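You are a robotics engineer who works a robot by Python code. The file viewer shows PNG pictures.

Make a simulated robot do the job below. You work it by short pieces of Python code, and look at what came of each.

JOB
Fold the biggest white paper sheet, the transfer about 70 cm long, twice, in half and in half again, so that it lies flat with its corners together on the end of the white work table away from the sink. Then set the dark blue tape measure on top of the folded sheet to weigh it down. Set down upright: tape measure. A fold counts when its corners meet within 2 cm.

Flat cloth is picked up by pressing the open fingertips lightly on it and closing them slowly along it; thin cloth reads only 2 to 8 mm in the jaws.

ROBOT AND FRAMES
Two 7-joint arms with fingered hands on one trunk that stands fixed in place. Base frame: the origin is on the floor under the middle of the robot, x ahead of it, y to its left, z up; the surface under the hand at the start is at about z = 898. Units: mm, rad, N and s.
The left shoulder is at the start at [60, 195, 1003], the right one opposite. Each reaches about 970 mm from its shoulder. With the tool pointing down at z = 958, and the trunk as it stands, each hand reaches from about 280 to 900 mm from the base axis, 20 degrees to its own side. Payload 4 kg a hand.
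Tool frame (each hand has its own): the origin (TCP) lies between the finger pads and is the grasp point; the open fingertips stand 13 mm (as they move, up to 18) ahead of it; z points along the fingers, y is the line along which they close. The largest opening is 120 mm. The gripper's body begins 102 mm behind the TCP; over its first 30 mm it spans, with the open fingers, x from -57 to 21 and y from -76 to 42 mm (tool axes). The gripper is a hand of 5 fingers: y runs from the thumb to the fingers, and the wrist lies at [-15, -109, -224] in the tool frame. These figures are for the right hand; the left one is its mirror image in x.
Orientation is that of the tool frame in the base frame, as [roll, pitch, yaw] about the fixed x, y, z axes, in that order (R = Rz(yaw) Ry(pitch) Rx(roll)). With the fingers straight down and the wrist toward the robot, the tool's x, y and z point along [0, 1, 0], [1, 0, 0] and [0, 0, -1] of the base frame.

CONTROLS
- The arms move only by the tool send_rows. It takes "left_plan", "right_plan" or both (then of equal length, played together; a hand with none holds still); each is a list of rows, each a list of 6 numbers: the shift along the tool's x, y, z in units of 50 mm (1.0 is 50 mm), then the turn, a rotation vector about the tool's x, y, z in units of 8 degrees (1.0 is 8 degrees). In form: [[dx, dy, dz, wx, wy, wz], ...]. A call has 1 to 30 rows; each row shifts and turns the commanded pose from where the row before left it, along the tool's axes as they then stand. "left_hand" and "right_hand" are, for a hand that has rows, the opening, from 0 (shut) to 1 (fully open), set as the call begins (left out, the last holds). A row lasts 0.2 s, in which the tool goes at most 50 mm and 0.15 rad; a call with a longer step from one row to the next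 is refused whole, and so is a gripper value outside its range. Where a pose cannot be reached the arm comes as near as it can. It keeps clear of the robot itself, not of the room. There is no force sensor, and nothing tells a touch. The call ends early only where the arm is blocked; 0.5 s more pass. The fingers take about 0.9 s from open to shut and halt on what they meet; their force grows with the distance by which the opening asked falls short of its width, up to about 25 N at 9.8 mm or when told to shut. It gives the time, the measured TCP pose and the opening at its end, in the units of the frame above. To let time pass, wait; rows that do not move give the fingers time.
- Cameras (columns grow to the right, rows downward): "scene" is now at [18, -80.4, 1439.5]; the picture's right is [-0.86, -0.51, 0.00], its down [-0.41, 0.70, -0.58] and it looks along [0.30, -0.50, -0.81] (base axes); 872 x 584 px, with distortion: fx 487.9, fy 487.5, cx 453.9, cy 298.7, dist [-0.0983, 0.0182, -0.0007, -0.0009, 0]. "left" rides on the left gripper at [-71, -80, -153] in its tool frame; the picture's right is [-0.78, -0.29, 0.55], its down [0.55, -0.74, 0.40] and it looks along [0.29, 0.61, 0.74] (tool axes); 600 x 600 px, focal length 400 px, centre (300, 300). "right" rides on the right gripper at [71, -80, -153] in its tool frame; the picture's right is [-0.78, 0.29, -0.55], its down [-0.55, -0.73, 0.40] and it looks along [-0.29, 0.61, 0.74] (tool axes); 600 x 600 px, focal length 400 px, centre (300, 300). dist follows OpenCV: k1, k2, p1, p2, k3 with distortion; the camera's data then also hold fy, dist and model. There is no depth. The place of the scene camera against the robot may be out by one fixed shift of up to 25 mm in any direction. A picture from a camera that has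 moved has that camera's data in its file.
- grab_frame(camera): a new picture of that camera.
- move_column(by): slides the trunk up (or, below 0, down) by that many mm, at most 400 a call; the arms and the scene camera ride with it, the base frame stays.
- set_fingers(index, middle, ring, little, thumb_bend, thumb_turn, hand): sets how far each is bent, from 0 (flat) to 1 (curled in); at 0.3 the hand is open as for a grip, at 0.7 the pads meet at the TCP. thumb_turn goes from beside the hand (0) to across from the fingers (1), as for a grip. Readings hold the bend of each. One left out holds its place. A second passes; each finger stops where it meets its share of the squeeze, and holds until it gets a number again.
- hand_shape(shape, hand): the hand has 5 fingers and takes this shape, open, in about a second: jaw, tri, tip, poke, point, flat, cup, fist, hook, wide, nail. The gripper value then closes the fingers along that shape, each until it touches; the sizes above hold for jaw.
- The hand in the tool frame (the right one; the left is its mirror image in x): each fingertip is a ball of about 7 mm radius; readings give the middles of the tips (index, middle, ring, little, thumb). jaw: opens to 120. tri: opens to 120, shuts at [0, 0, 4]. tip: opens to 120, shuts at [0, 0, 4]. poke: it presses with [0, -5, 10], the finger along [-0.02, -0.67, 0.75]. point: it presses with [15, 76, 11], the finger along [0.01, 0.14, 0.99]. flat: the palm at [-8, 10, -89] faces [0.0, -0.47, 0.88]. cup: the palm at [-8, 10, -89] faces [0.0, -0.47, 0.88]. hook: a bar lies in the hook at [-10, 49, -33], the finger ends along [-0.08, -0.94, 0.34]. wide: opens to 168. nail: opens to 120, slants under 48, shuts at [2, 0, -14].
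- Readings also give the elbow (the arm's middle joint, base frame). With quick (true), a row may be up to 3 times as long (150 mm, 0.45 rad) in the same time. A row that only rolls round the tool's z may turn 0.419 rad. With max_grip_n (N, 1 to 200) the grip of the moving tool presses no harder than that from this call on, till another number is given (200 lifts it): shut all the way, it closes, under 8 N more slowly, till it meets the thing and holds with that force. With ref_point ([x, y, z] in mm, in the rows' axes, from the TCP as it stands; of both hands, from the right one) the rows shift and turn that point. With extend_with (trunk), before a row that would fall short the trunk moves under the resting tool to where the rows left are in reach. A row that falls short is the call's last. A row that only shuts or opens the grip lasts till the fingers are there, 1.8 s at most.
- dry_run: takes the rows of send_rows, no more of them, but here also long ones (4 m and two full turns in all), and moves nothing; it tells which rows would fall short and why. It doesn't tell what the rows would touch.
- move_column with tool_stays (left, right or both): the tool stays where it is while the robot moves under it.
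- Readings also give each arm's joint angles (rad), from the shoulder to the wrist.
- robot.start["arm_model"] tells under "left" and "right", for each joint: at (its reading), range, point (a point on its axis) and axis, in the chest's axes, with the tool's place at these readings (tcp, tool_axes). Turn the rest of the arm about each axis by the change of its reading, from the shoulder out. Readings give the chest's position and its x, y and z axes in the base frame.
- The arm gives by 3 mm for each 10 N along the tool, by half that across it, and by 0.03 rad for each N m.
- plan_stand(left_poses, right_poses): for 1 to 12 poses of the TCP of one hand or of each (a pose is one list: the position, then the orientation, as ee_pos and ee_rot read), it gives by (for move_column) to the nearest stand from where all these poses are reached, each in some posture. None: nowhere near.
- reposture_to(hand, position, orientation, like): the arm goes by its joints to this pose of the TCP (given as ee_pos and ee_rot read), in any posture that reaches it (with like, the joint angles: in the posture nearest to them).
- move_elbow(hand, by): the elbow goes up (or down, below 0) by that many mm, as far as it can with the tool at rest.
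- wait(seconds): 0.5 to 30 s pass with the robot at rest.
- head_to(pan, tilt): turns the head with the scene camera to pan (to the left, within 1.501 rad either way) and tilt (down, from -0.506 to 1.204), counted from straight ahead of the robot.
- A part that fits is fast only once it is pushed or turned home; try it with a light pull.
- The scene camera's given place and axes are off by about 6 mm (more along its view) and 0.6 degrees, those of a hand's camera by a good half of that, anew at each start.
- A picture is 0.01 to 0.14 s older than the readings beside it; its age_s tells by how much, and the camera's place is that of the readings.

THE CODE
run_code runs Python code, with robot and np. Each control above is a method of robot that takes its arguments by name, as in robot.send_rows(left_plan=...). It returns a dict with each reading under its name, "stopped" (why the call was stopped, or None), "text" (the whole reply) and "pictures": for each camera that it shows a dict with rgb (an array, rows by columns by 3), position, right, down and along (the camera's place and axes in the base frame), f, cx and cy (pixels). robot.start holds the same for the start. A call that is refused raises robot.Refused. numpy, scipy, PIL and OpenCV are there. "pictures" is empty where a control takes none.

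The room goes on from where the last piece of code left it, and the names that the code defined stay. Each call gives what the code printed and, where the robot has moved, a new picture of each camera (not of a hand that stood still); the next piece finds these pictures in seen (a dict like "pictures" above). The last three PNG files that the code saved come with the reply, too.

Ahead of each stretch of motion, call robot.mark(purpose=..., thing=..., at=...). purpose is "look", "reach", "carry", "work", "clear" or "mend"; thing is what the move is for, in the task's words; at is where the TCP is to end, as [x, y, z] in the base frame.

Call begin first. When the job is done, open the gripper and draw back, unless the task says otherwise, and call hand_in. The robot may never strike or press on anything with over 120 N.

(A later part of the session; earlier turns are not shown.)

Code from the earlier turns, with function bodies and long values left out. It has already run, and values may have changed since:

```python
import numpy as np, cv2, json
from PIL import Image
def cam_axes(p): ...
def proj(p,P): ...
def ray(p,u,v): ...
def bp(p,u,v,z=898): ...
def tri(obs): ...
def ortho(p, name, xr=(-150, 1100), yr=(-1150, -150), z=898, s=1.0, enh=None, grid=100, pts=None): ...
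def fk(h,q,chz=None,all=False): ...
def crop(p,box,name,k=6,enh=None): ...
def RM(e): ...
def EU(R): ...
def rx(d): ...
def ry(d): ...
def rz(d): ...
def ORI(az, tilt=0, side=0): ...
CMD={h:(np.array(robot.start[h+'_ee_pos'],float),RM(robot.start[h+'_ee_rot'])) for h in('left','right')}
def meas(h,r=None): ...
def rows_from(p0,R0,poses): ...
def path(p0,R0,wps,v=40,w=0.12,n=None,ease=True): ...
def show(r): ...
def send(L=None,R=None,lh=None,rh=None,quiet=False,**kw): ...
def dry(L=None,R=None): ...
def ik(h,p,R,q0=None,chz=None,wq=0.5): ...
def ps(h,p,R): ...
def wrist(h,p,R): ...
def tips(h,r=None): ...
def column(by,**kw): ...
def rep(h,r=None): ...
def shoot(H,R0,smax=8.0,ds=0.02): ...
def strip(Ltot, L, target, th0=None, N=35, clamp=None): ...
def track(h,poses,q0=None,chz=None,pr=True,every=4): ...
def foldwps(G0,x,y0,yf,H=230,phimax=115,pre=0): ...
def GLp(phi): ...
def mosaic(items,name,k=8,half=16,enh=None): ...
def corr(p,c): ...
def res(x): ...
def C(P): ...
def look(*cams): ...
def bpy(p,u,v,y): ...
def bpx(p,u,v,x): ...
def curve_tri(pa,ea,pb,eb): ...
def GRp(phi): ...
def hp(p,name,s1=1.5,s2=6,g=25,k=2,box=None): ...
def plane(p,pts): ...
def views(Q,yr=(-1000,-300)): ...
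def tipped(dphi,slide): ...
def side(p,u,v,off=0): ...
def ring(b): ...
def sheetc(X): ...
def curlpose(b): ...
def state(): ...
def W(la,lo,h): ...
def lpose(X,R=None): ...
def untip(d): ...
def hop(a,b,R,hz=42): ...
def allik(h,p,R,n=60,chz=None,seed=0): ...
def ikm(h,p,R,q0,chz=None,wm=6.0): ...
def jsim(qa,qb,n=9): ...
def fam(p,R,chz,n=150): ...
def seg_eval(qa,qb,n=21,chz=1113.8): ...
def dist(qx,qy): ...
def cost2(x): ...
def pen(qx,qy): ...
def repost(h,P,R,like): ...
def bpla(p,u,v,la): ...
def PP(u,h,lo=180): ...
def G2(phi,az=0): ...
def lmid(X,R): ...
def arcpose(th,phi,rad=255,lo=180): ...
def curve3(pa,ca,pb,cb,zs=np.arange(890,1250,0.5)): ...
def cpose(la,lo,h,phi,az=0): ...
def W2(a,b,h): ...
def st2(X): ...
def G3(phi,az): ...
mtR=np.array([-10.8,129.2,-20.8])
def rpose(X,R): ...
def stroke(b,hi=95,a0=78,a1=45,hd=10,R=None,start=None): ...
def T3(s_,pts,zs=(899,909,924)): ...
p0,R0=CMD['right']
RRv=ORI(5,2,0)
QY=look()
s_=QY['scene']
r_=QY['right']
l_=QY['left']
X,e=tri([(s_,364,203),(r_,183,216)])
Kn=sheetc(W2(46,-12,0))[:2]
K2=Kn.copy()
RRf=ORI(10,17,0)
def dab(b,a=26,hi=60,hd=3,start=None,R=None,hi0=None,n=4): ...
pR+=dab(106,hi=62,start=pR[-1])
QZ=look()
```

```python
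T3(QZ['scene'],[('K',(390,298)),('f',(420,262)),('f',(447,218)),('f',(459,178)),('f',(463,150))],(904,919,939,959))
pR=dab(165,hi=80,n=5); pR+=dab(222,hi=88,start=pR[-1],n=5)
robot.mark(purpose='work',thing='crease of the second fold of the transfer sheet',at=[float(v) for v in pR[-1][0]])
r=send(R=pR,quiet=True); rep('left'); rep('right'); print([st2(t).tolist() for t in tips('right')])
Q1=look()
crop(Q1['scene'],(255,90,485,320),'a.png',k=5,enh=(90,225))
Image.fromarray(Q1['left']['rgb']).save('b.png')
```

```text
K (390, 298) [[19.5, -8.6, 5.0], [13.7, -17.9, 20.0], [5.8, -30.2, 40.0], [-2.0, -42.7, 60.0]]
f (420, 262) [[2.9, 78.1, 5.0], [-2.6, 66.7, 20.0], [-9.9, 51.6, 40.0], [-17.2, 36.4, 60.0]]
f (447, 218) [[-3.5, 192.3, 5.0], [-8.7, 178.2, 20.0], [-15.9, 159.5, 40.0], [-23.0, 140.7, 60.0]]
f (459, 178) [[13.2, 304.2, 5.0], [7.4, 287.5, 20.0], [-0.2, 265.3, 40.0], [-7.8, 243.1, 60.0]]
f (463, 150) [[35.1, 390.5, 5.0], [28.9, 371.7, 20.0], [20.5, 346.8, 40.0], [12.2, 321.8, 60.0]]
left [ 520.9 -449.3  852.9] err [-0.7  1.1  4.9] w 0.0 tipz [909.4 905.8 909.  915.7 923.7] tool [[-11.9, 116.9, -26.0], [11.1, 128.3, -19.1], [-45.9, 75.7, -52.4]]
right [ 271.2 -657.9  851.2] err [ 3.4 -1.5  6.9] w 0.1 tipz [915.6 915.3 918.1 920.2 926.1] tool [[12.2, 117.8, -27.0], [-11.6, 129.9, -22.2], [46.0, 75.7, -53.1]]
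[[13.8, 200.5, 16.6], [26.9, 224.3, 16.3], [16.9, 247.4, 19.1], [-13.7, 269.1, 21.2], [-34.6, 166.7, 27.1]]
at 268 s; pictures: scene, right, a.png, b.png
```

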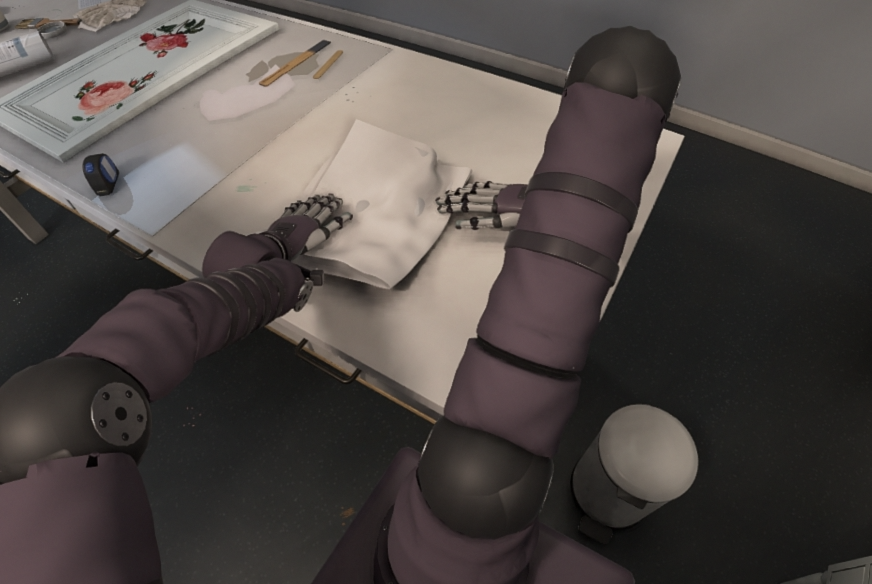

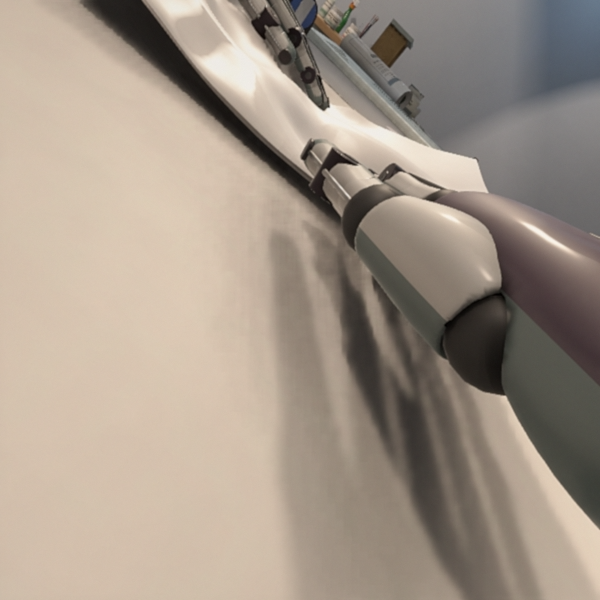

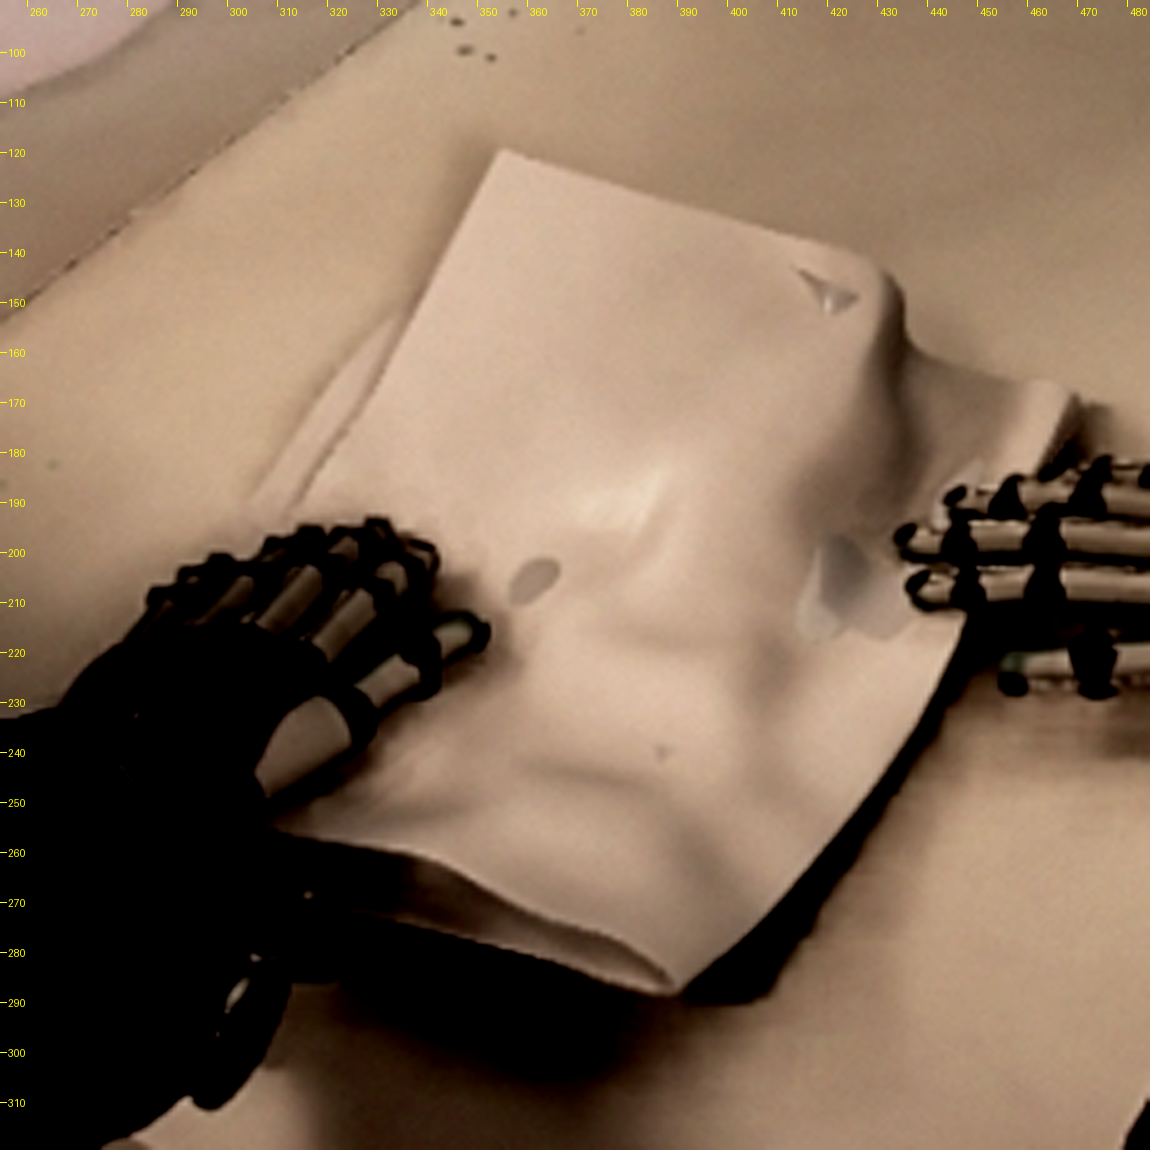

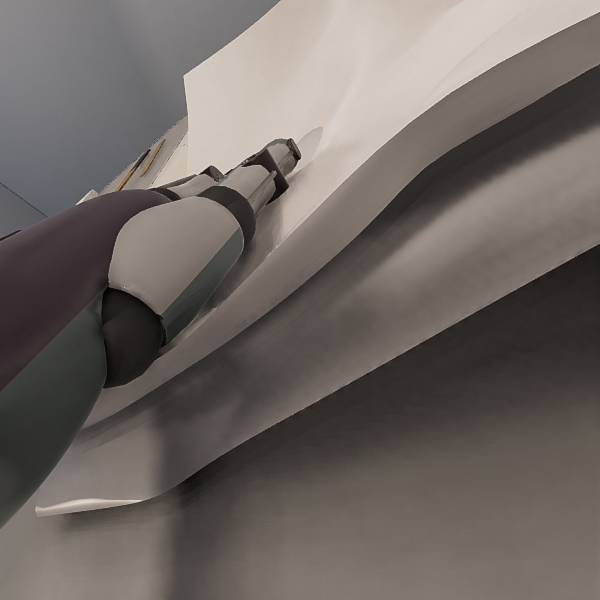

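```python
s_=Q1['scene']; r_=Q1['right']; l_=Q1['left']
X,e=tri([(s_,354.5,119),(l_,184,75),(r_,477,157)]); print('C',st2(X),e)
T3(s_,[('K',(389,288)),('f',(420,259)),('f',(447,215)),('F',(470,169)),('foot',(438,161)),('crest',(428,141)),('mid',(390,130)),('T',(306,187)),('T',(322,163)),('T',(333,153)),('Fe',(314,190)),('Fe',(328,170))],(904,919,939,959,979))
cs=[(360,120.5),(380,127),(400,133),(420,138.5),(428,141)]; cl=[(184,75),(230,42),(278,2),(330,-45)]
for o in curve3(s_,cs,l_,cl,np.arange(890,1050,.5)): print('far edge',st2(W(*o[0])),o[1])
crop(s_,(380,120,490,230),'a.png',k=10,enh=(90,215))
crop(r_,(60,0,600,260),'b.png',k=2,enh=(90,250))
```

```text
C [244.2 331.1  68.9] [array([1.2, 0.1]), array([-5. , -2.1]), array([-2.9,  2. ])]
K (389, 288) [[29.8, 9.1, 5.0], [23.7, -0.7, 20.0], [15.5, -13.7, 40.0], [7.4, -26.7, 60.0], [-0.8, -39.6, 80.0]]
f (420, 259) [[5.8, 84.1, 5.0], [0.2, 72.5, 20.0], [-7.1, 57.2, 40.0], [-14.5, 41.9, 60.0], [-21.9, 26.4, 80.0]]
f (447, 215) [[-0.2, 199.4, 5.0], [-5.6, 185.3, 20.0], [-12.9, 166.2, 40.0], [-20.1, 147.2, 60.0], [-27.3, 128.3, 80.0]]
F (470, 169) [[2.2, 337.8, 5.0], [-3.2, 320.4, 20.0], [-10.5, 297.0, 40.0], [-17.8, 273.7, 60.0], [-25.0, 250.3, 80.0]]
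foot (438, 161) [[71.4, 338.8, 5.0], [64.3, 321.3, 20.0], [54.9, 297.9, 40.0], [45.5, 274.6, 60.0], [36.0, 251.3, 80.0]]
crest (428, 141) [[115.4, 393.7, 5.0], [107.3, 374.9, 20.0], [96.5, 349.8, 40.0], [85.7, 324.7, 60.0], [74.8, 299.7, 80.0]]
mid (390, 130) [[207.7, 401.7, 5.0], [197.4, 382.7, 20.0], [183.7, 357.4, 40.0], [169.9, 332.1, 60.0], [156.2, 306.8, 80.0]]
T (306, 187) [[285.2, 177.7, 5.0], [273.1, 163.9, 20.0], [256.9, 145.6, 40.0], [240.7, 127.3, 60.0], [224.6, 109.1, 80.0]]
T (322, 163) [[291.9, 252.5, 5.0], [279.6, 237.1, 20.0], [263.3, 216.4, 40.0], [246.8, 195.8, 60.0], [230.5, 175.1, 80.0]]
T (333, 153) [[286.3, 288.9, 5.0], [274.2, 272.7, 20.0], [258.0, 250.8, 40.0], [241.7, 229.1, 60.0], [225.5, 207.2, 80.0]]
Fe (314, 190) [[265.8, 175.3, 5.0], [254.1, 161.6, 20.0], [238.6, 143.4, 40.0], [223.1, 125.2, 60.0], [207.5, 106.9, 80.0]]
Fe (328, 170) [[269.3, 237.2, 5.0], [257.6, 222.1, 20.0], [241.9, 201.9, 40.0], [226.3, 181.8, 60.0], [210.5, 161.6, 80.0]]
far edge [237.9 336.   64. ] 0.3
far edge [194.5 337.   58. ] 0.4
far edge [150.4 336.1  55. ] 0.2
far edge [107.  334.9  53.5] 0.3
far edge [ 91.6 338.5  49. ] 8.0
at 268 s; pictures: a.png, b.png
```

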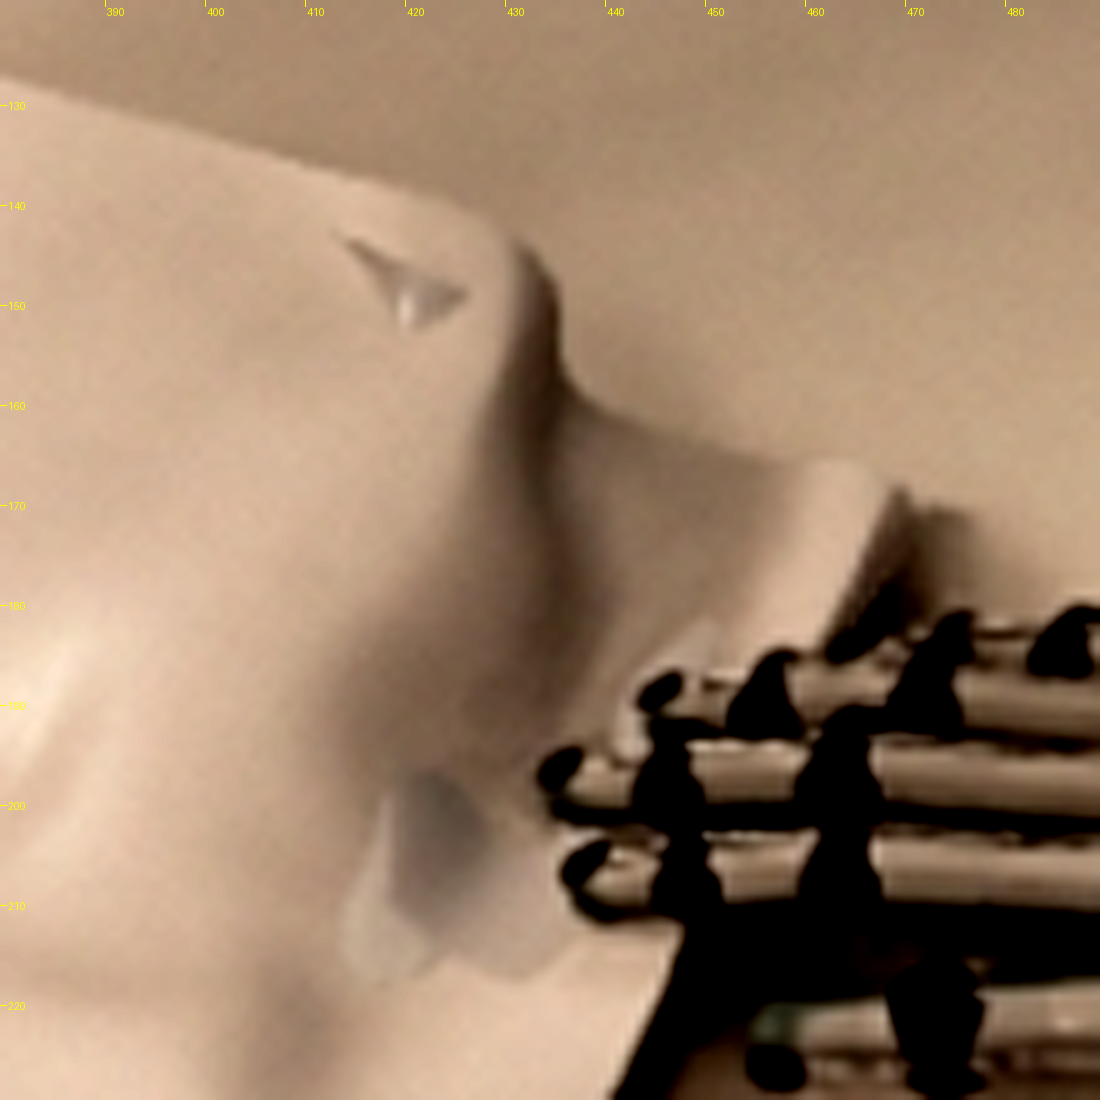

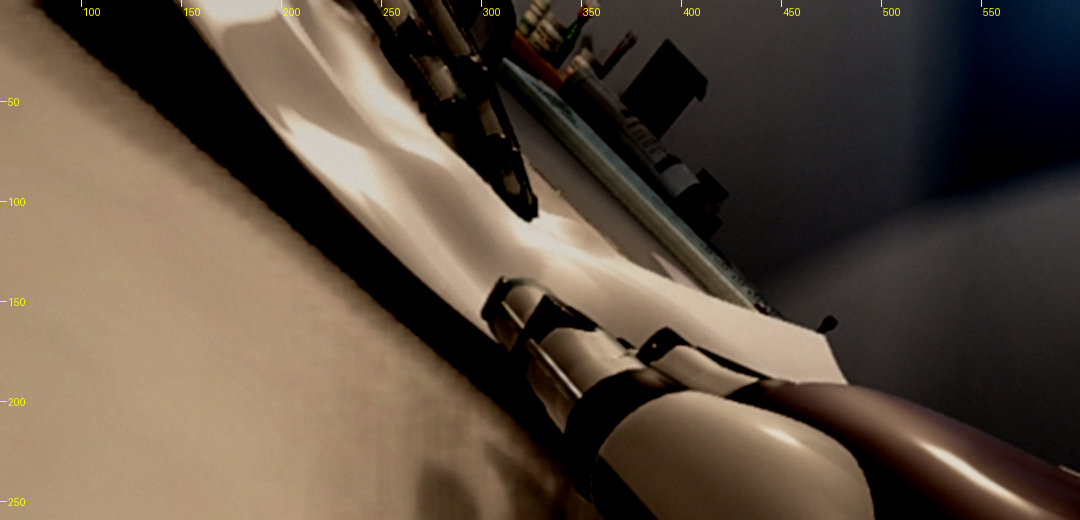

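```python
pl0,Rl0=CMD['left']
RLv=ORI(-80,5,0)
pL=path(pl0,Rl0,[(pl0+[0,0,45],Rl0),lpose(W2(205,120,110),ORI(-76,10,0)),lpose(W2(185,60,150),RLv)],v=34,w=0.1)
robot.mark(purpose='clear',thing='top half of the folded transfer sheet',at=[float(v) for v in pL[-1][0]])
r=send(L=pL,quiet=True); rep('right'); print([st2(t).tolist() for t in tips('right')])
Q2=look()
crop(Q2['scene'],(255,90,485,320),'a.png',k=5,enh=(90,225))
Image.fromarray(Q2['right']['rgb']).save('b.png')
```

```text
right [ 267.6 -658.6  848. ] err [-0.2 -2.2  3.7] w 114.0 tipz [909.6 907.8 908.8 915.1 922. ] tool [[11.5, 116.4, -26.6], [-10.2, 129.4, -20.4], [46.0, 75.7, -53.1]]
[[10.3, 202.4, 10.6], [24.4, 224.2, 8.8], [13.1, 247.2, 9.8], [-16.4, 270.1, 16.1], [-36.5, 167.6, 23.0]]
at 270 s; pictures: scene, right, left, a.png, b.png
```

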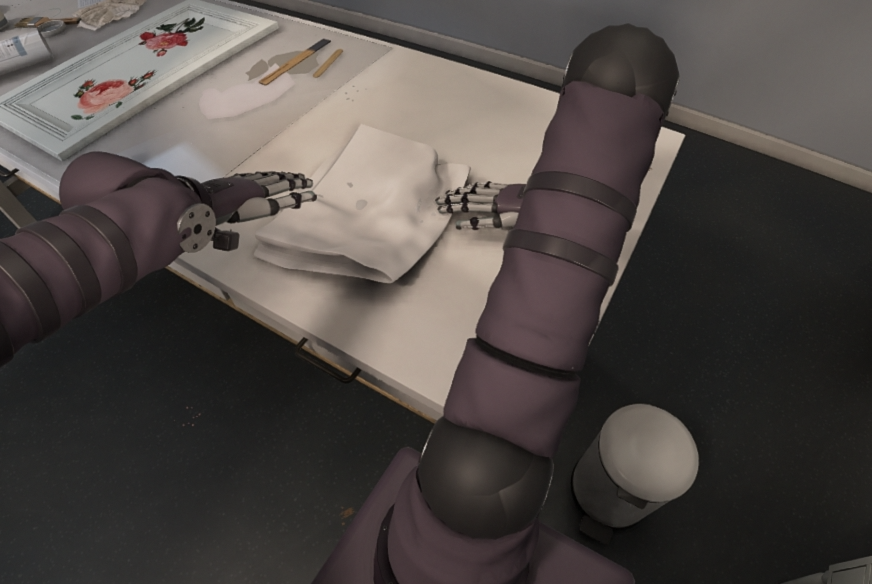

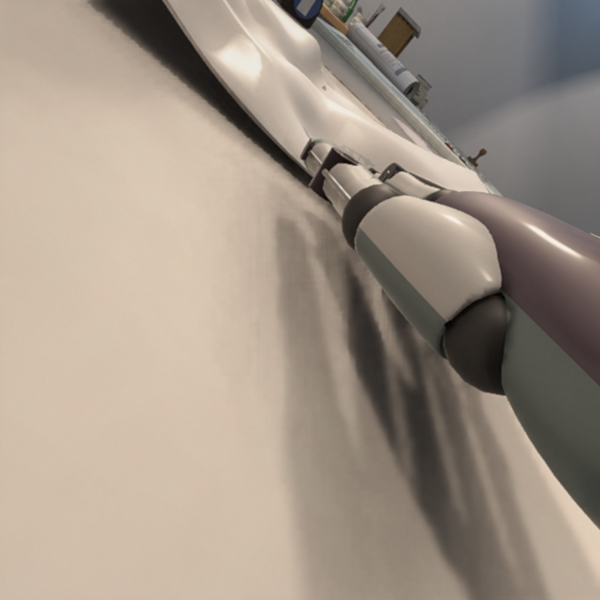

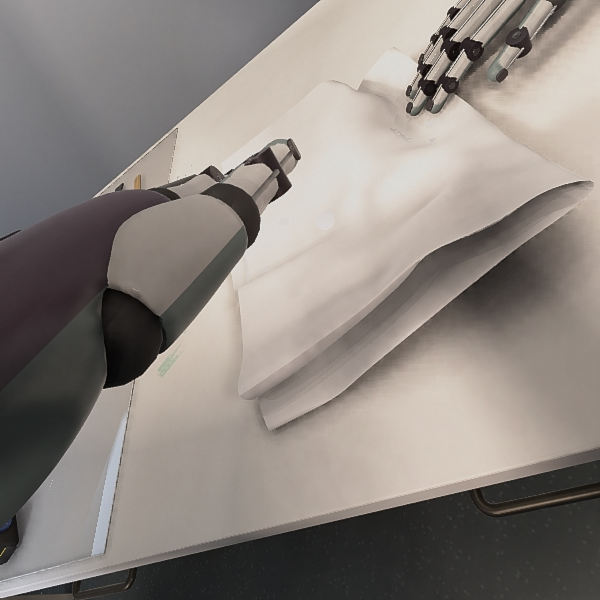

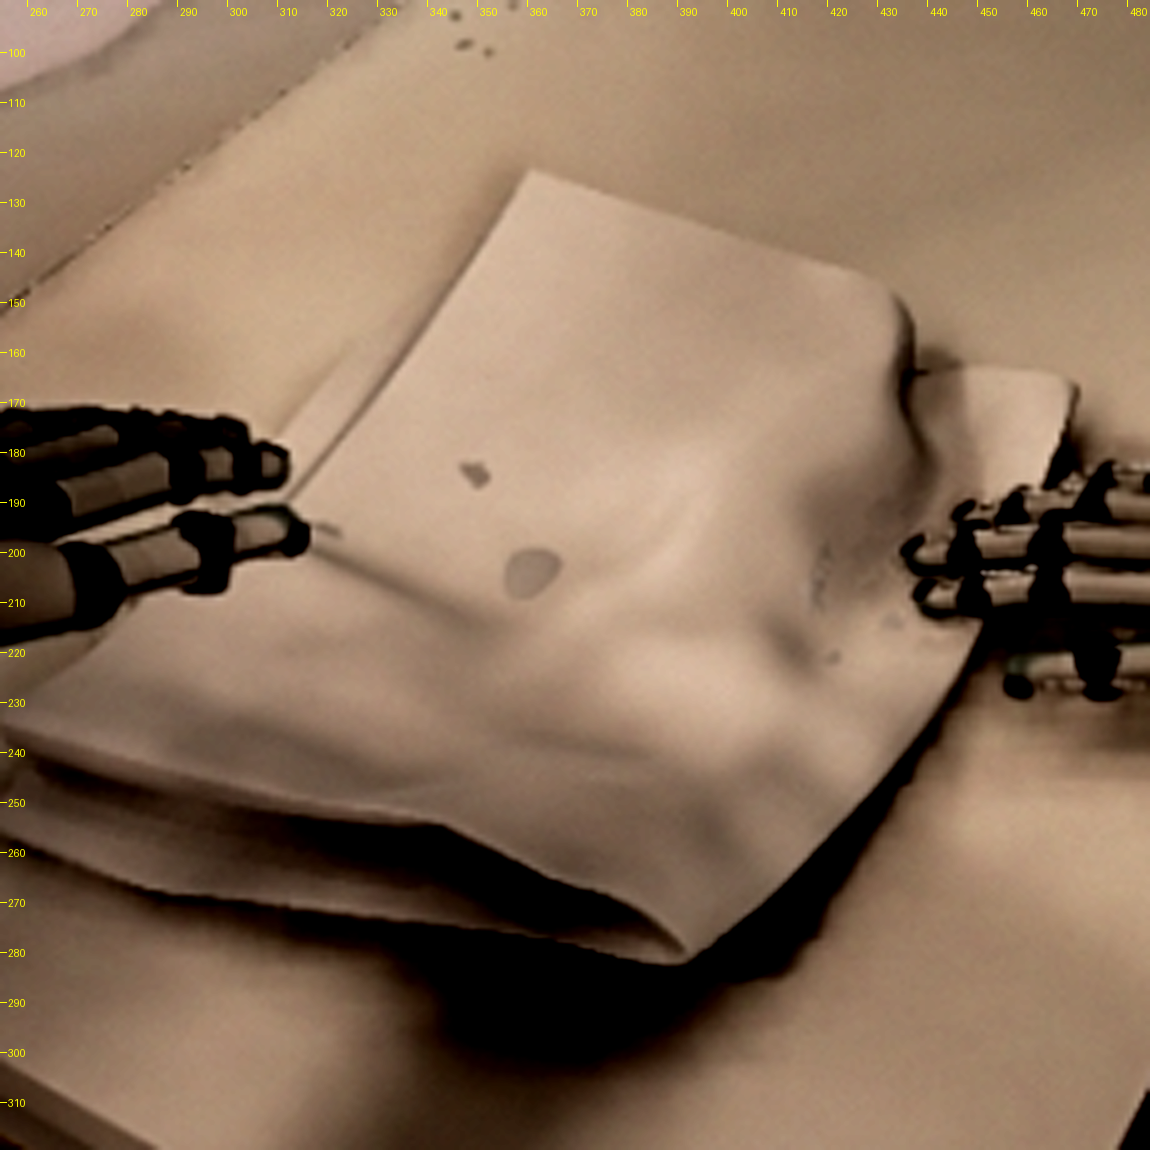

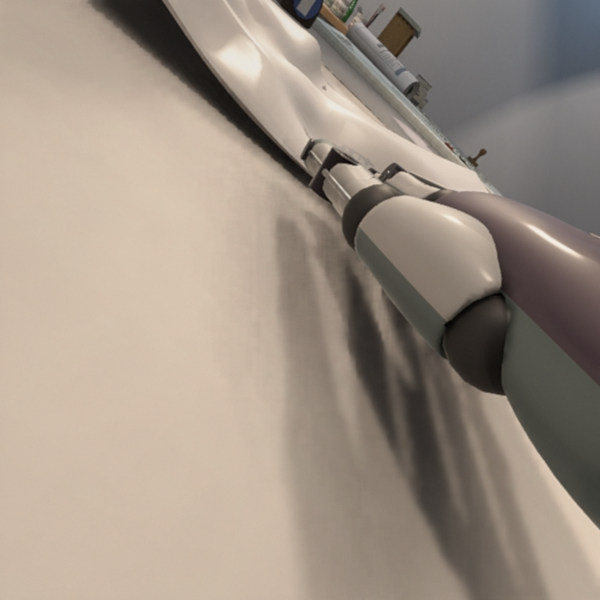

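```python
s_=Q2['scene']; l_=Q2['left']
X,e=tri([(s_,391,282),(l_,593,183)]); print('K',st2(X),e)
X,e=tri([(s_,469,166),(l_,396,48)]); print('F',st2(X),e)
X,e=tri([(s_,256,234),(l_,241,397)]); print('B',st2(X),e)
X,e=tri([(s_,253,255),(l_,271,431)]); print('A',st2(X),e)
X,e=tri([(s_,431,147),(l_,335,81)]); print('crest',st2(X),e)
T3(s_,[('C',(360.5,123.5)),('T',(322,163)),('Fe',(328,170))],(909,929,949))
RLc=ORI(-78,14,6); RRd=ORI(10,5,0)
p0,R0=CMD['right']
pR=path(p0,R0,[rpose(W2(24,226,50),R0),rpose(W2(70,270,110),ORI(10,10,0)),rpose(W2(146,304,85),RRd)],v=34,w=0.1)
pL=[CMD['left']]*3+path(*CMD['left'],[lpose(W2(70,130,135),ORI(-79,9,3)),lpose(W2(24,235,85),RLc),lpose(W2(21,292,35),RLc),lpose(W2(21,297,2),RLc)],v=36,w=0.1)
n=len(pL); pR=pR+[pR[-1]]*(n-len(pR)); print(n,dry(L=pL,R=pR))
oL=track('left',pL,every=4); oR=track('right',pR,every=4)
```

```text
K [  8.8 -15.4  57.5] [array([ 0. , -0.1]), array([0.2, 0.2])]
F [ -5.  311.2  28. ] [array([0.4, 1.5]), array([-2.4, -1.1])]
B [295.   27.2  14.1] [array([0.3, 0.7]), array([-1.4, -0.7])]
A [255.2 -30.4  36.5] [array([-0.4,  0.6]), array([-0.3, -1.6])]
crest [ 70.6 309.3  49.9] [array([1.2, 3.2]), array([-5.3, -2.1])]
C (360.5, 123.5) [[272.5, 391.5, 10.0], [256.5, 366.2, 30.0], [240.5, 340.9, 50.0]]
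T (322, 163) [[284.8, 244.2, 10.0], [268.5, 223.6, 30.0], [252.1, 203.0, 50.0]]
Fe (328, 170) [[262.6, 229.1, 10.0], [246.8, 208.9, 30.0], [231.2, 188.8, 50.0]]
15 every row is in reach
left fingertips at the last pose, as now bent (base frame): [[368.0, -713.0, 900.0], [394.0, -720.0, 898.0], [412.0, -705.0, 904.0], [427.0, -673.0, 915.0], [323.0, -677.0, 913.0]]
right fingertips at the last pose, as now bent (base frame): [[501.0, -686.0, 989.0], [517.0, -706.0, 984.0], [511.0, -730.0, 988.0], [489.0, -757.0, 1000.0], [453.0, -660.0, 1012.0]]
   0 [ 481. -336. 1014.] e 0 [-0.41  0.98  0.69  1.57 -0.87  0.49  0.06] elb [ 333.  117. 1322.] wr [ 474. -208. 1227.]
   4 [ 431. -369. 1008.] e 0 [-0.6   0.92  0.52  1.67 -0.93  0.32  0.27] elb [ 298.   86. 1350.] wr [ 417. -235. 1218.]
   8 [ 364. -473.  970.] e 0 [-1.15  1.06  0.01  1.56 -0.86  0.02  0.57] elb [ 193.  -36. 1344.] wr [ 333. -327. 1169.]
   12 [ 358. -594.  891.] e 0 [-1.19  1.51  0.06  0.98 -0.88  0.13  0.59] elb [ 187. -120. 1210.] wr [ 317. -439. 1082.]
   14 [ 360. -606.  845.] e 0 [-1.18  1.65  0.1   0.82 -0.91  0.15  0.58] elb [ 190. -131. 1160.] wr [ 319. -451. 1036.]
   0 [ 267. -657.  863.] e 0 [ 1.38  0.48 -0.06  1.58  1.08  1.12 -2.3 ] elb [  95. -477. 1321.] wr [ 103. -701. 1045.]
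   4 [ 315. -698.  966.] e 0 [ 1.19  0.36 -0.08  1.41  0.84  1.11 -1.88] elb [ 115. -442. 1358.] wr [ 175. -738. 1168.]
   8 [ 391. -718.  952.] e 0 [ 1.03  0.49 -0.09  1.22  0.71  1.03 -1.66] elb [ 158. -456. 1328.] wr [ 268. -755. 1165.]
   12 [ 391. -718.  952.] e 0 [ 1.03  0.49 -0.09  1.22  0.71  1.03 -1.66] elb [ 158. -456. 1328.] wr [ 268. -755. 1165.]
   14 [ 391. -718.  952.] e 0 [ 1.03  0.49 -0.09  1.22  0.71  1.03 -1.66] elb [ 158. -456. 1328.] wr [ 268. -755. 1165.]
at 270 s; pictures: scene
```

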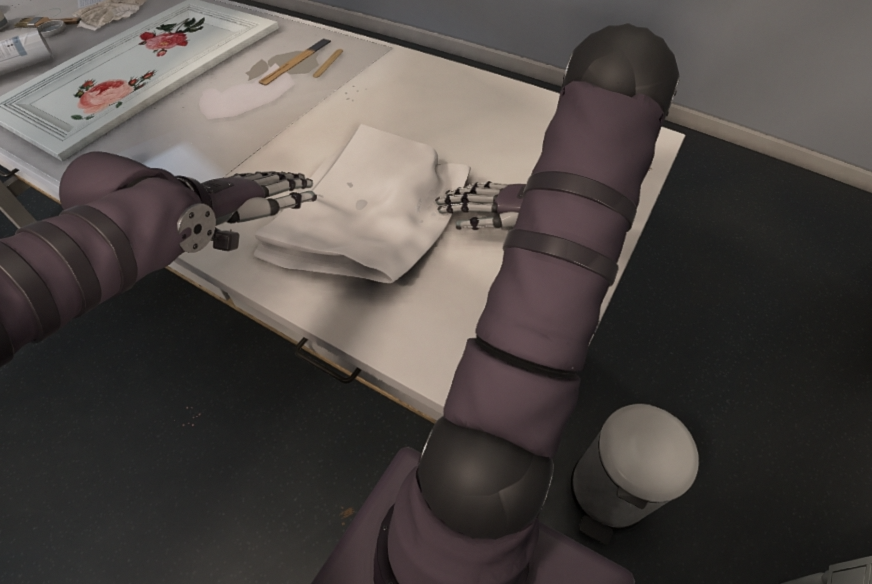

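```python
pL=[CMD['left']]*3+path(*CMD['left'],[lpose(W2(70,130,135),ORI(-79,9,3)),lpose(W2(22,235,85),RLc),lpose(W2(20,286,38),RLc),lpose(W2(20,291,-2),RLc)],v=33,w=0.1)
robot.mark(purpose='mend',thing='pleat in the top of the folded transfer sheet',at=[float(v) for v in pR[-1][0]])
r=send(L=pL,R=pR); print([st2(t).tolist() for t in tips('left')])
Q3=look()
crop(Q3['scene'],(255,90,485,320),'a.png',k=5,enh=(90,225))
```

```text
left [ 358.9 -606.1  850.3] [ 2.865 -0.104  0.24 ] w 0.0 err [ 0.8 -6.2  9.2] 1.8 q [-1.25  1.61 -0.07  0.92 -0.87  0.02  0.7 ] elb [ 172. -136. 1175.]
right [ 391.  -718.2  953.1] [ 3.051e+00 -2.000e-03  1.745e+00] w 0.3 err [ 0.1 -0.3  1.1] 0.2 q [ 1.04  0.47 -0.08  1.24  0.7   1.02 -1.66] elb [ 156. -459. 1332.]
clock 274.1 chest [0.1, -3.0, 1110.8] stopped None
[[-4.5, 283.8, 8.3], [18.6, 296.9, 9.9], [40.2, 282.7, 10.9], [60.9, 253.5, 21.2], [-42.1, 239.4, 17.2]]
at 275 s; pictures: scene, right, left, a.png
```

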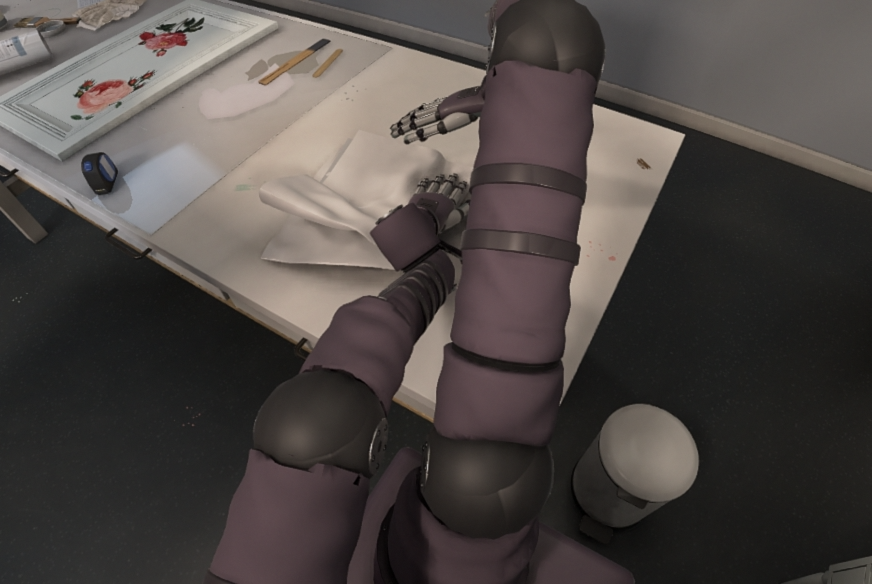

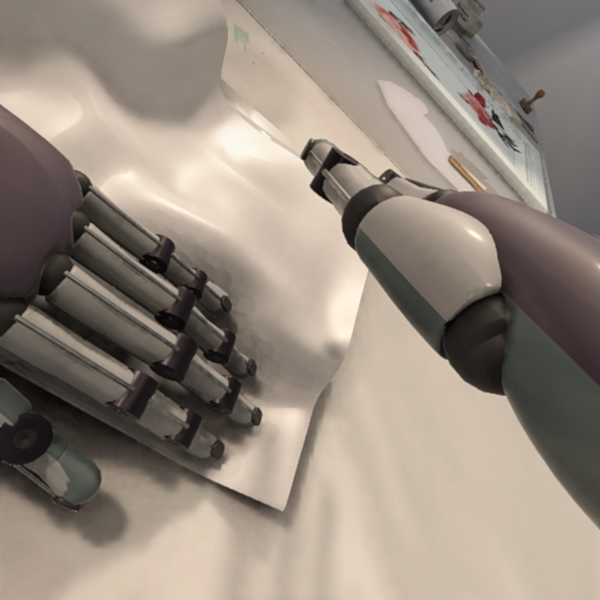

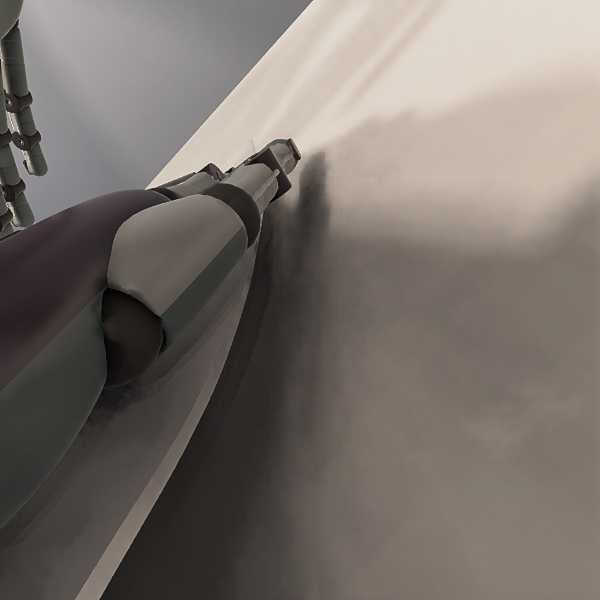

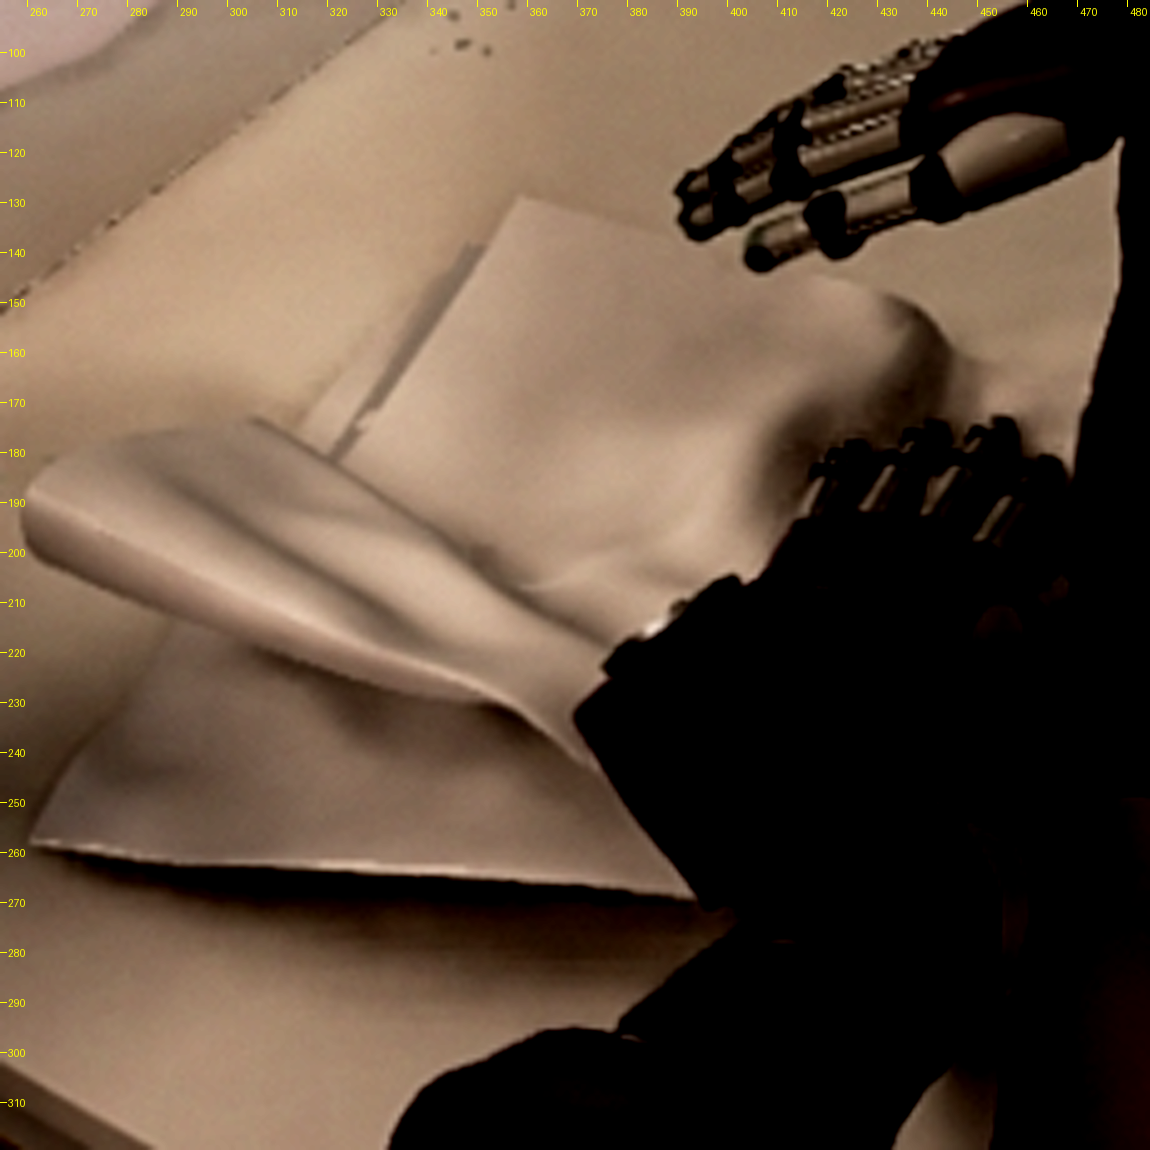

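```python
s_=Q3['scene']; r_=Q3['right']; l_=Q3['left']
T3(s_,[('A',(260,258)),('b1',(330,263)),('b1',(394,269)),('B',(260,200)),('b2',(310,221)),('b2',(352,230)),('b2',(373,244)),('val',(305,173)),('C',(358.5,128.5)),('Ct2',(348,138))],(909,939,969,999,1029))
for uv in [(284,511),(215,483),(100,410),(10,360)]: print('r',uv,[st2(bp(r_,*uv,z=z)).tolist() for z in (904,919,939)])
for uv in [(222,78),(225,0),(312,410),(345,350),(367,275)]: print('r2',uv,[st2(bp(r_,*uv,z=z)).tolist() for z in (904,929,959,989)])
for uv in [(258,250),(230,370),(170,480),(100,599)]: print('l',uv,[st2(bp(l_,*uv,z=z)).tolist() for z in (909,929,949,969)])
print(st2(np.array(l_['position'])))
crop(r_,(0,0,420,540),'a.png',k=2,enh=(90,240))
crop(l_,(0,100,400,600),'b.png',k=2,enh=(20,150))
```

```text
A (260, 258) [[260.6, -13.7, 10.0], [237.2, -32.3, 40.0], [213.9, -50.9, 70.0], [190.5, -69.5, 100.0], [167.0, -88.1, 130.0]]
b1 (330, 263) [[141.2, 17.9, 10.0], [123.5, -2.1, 40.0], [105.8, -22.3, 70.0], [88.1, -42.4, 100.0], [70.4, -62.5, 130.0]]
b1 (394, 269) [[34.5, 43.3, 10.0], [21.8, 22.0, 40.0], [9.2, 0.7, 70.0], [-3.5, -20.7, 100.0], [-16.1, -42.0, 130.0]]
B (260, 200) [[342.6, 109.5, 10.0], [315.3, 85.0, 40.0], [288.0, 60.6, 70.0], [260.7, 36.1, 100.0], [233.4, 11.6, 130.0]]
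b2 (310, 221) [[223.5, 93.1, 10.0], [201.9, 69.4, 40.0], [180.2, 45.7, 70.0], [158.6, 22.0, 100.0], [137.0, -1.7, 130.0]]
b2 (352, 230) [[141.2, 99.0, 10.0], [123.5, 75.1, 40.0], [105.8, 51.1, 70.0], [88.0, 27.1, 100.0], [70.3, 3.1, 130.0]]
b2 (373, 244) [[91.5, 81.8, 10.0], [76.1, 58.6, 40.0], [60.8, 35.4, 70.0], [45.5, 12.3, 100.0], [30.1, -10.9, 130.0]]
val (305, 173) [[301.0, 206.1, 10.0], [275.7, 177.1, 40.0], [250.3, 147.9, 70.0], [225.0, 118.9, 100.0], [199.7, 89.7, 130.0]]
C (358.5, 128.5) [[267.5, 373.7, 10.0], [243.8, 336.6, 40.0], [220.1, 299.6, 70.0], [196.4, 262.5, 100.0], [172.7, 225.4, 130.0]]
Ct2 (348, 138) [[273.2, 335.9, 10.0], [249.2, 300.6, 40.0], [225.2, 265.4, 70.0], [201.2, 230.1, 100.0], [177.2, 194.8, 130.0]]
r (284, 511) [[-14.4, 334.2, 5.0], [-19.2, 325.5, 20.0], [-25.6, 314.0, 40.0]]
r (215, 483) [[-16.9, 293.6, 5.0], [-21.5, 288.2, 20.0], [-27.6, 280.8, 40.0]]
r (100, 410) [[-10.8, 230.8, 5.0], [-15.8, 230.2, 20.0], [-22.6, 229.3, 40.0]]
r (10, 360) [[-9.1, 189.4, 5.0], [-14.3, 192.0, 20.0], [-21.3, 195.4, 40.0]]
r2 (222, 78) [[295.2, 161.0, 5.0], [247.2, 169.0, 30.0], [189.5, 178.5, 60.0], [131.8, 188.1, 90.0]]
r2 (225, 0) [[437.4, 102.8, 5.0], [370.9, 118.2, 30.0], [291.2, 136.9, 60.0], [211.4, 155.5, 90.0]]
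r2 (312, 410) [[45.2, 336.0, 5.0], [29.4, 321.4, 30.0], [10.6, 303.8, 60.0], [-8.2, 286.1, 90.0]]
r2 (345, 350) [[102.1, 350.9, 5.0], [79.0, 334.2, 30.0], [51.3, 314.4, 60.0], [23.6, 294.4, 90.0]]
r2 (367, 275) [[190.6, 357.6, 5.0], [156.1, 340.2, 30.0], [114.6, 319.1, 60.0], [73.2, 298.2, 90.0]]
l (258, 250) [[-20.6, 195.0, 10.0], [-41.8, 149.3, 30.0], [-62.9, 103.5, 50.0], [-84.1, 57.8, 70.0]]
l (230, 370) [[-7.7, 142.3, 10.0], [-33.3, 114.5, 30.0], [-58.9, 86.7, 50.0], [-84.3, 59.0, 70.0]]
l (170, 480) [[16.2, 117.7, 10.0], [-17.5, 98.3, 30.0], [-51.3, 78.9, 50.0], [-84.9, 59.6, 70.0]]
l (100, 599) [[40.9, 95.8, 10.0], [-1.2, 83.8, 30.0], [-43.3, 71.9, 50.0], [-85.4, 60.0, 70.0]]
[-82.7  60.8  68.7]
at 275 s; pictures: a.png, b.png
```

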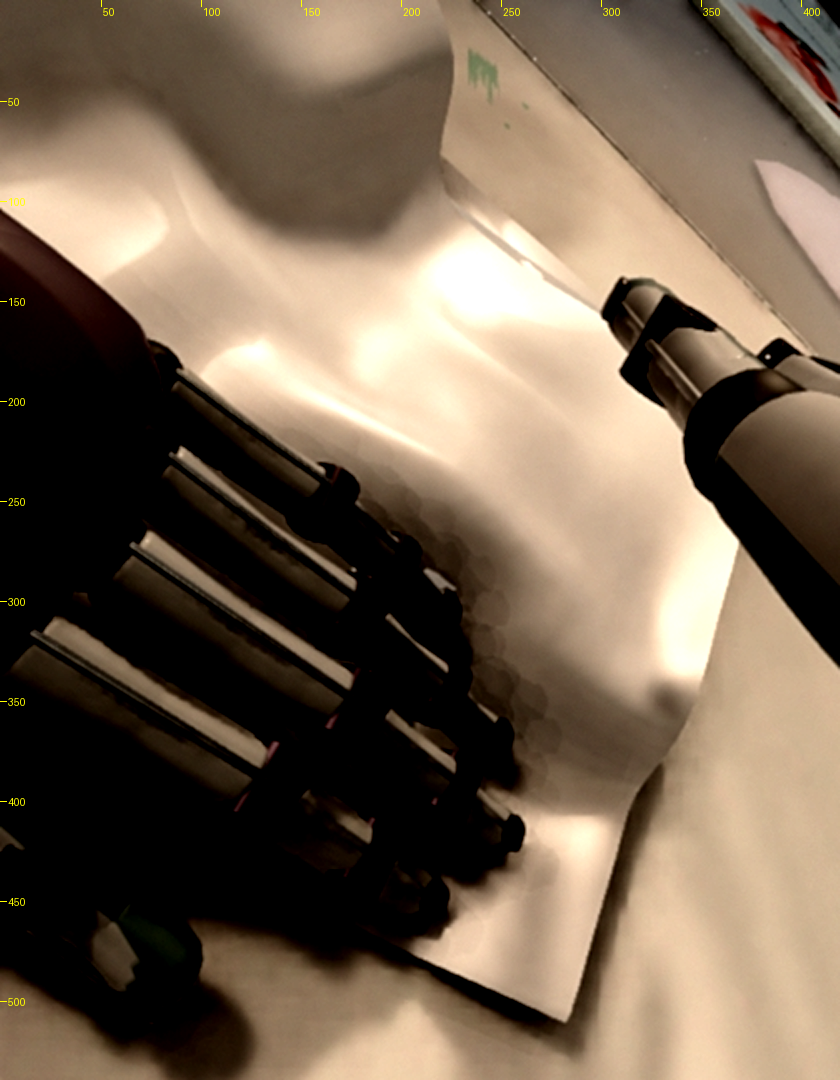

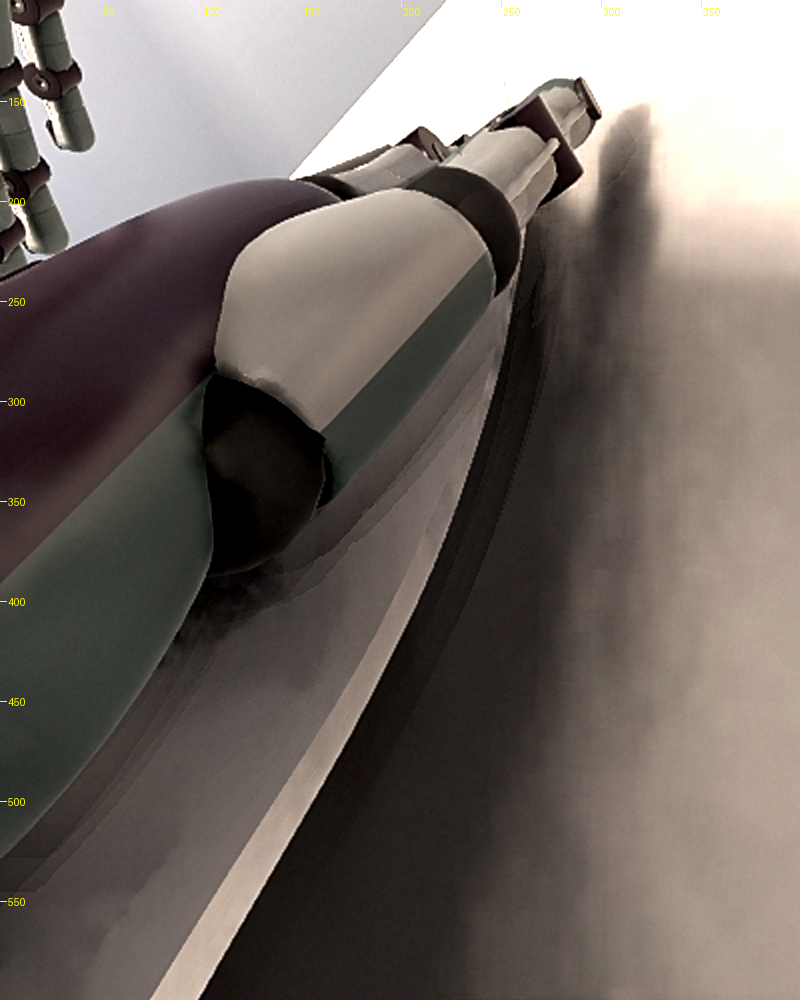

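```python
Q=look()
print(rep('left')); print(rep('right'))
crop(Q['scene'],(255,90,485,320),'a.png',k=5,enh=(90,225))
from PIL import Image
Image.fromarray(Q['right']['rgb']).save('b.png')
Image.fromarray(Q['left']['rgb']).save('c.png')
import inspect
```

```text
left [ 358.9 -606.1  850.3] err [ 0.8 -6.2  9.2] w 0.0 tipz [907.3 908.9 909.9 920.2 916.2] tool [[-12.4, 117.3, -27.6], [9.8, 131.2, -22.9], [-45.9, 75.7, -52.4]]
None
right [ 391.  -718.2  953.1] err [ 0.1 -0.3  1.1] w 0.3 tipz [ 989.6  984.5  988.9 1000.2 1012.9] tool [[11.8, 117.2, -26.0], [-10.7, 128.2, -19.9], [46.0, 75.7, -53.1]]
None
at 278 s; pictures: a.png, b.png, c.png
```

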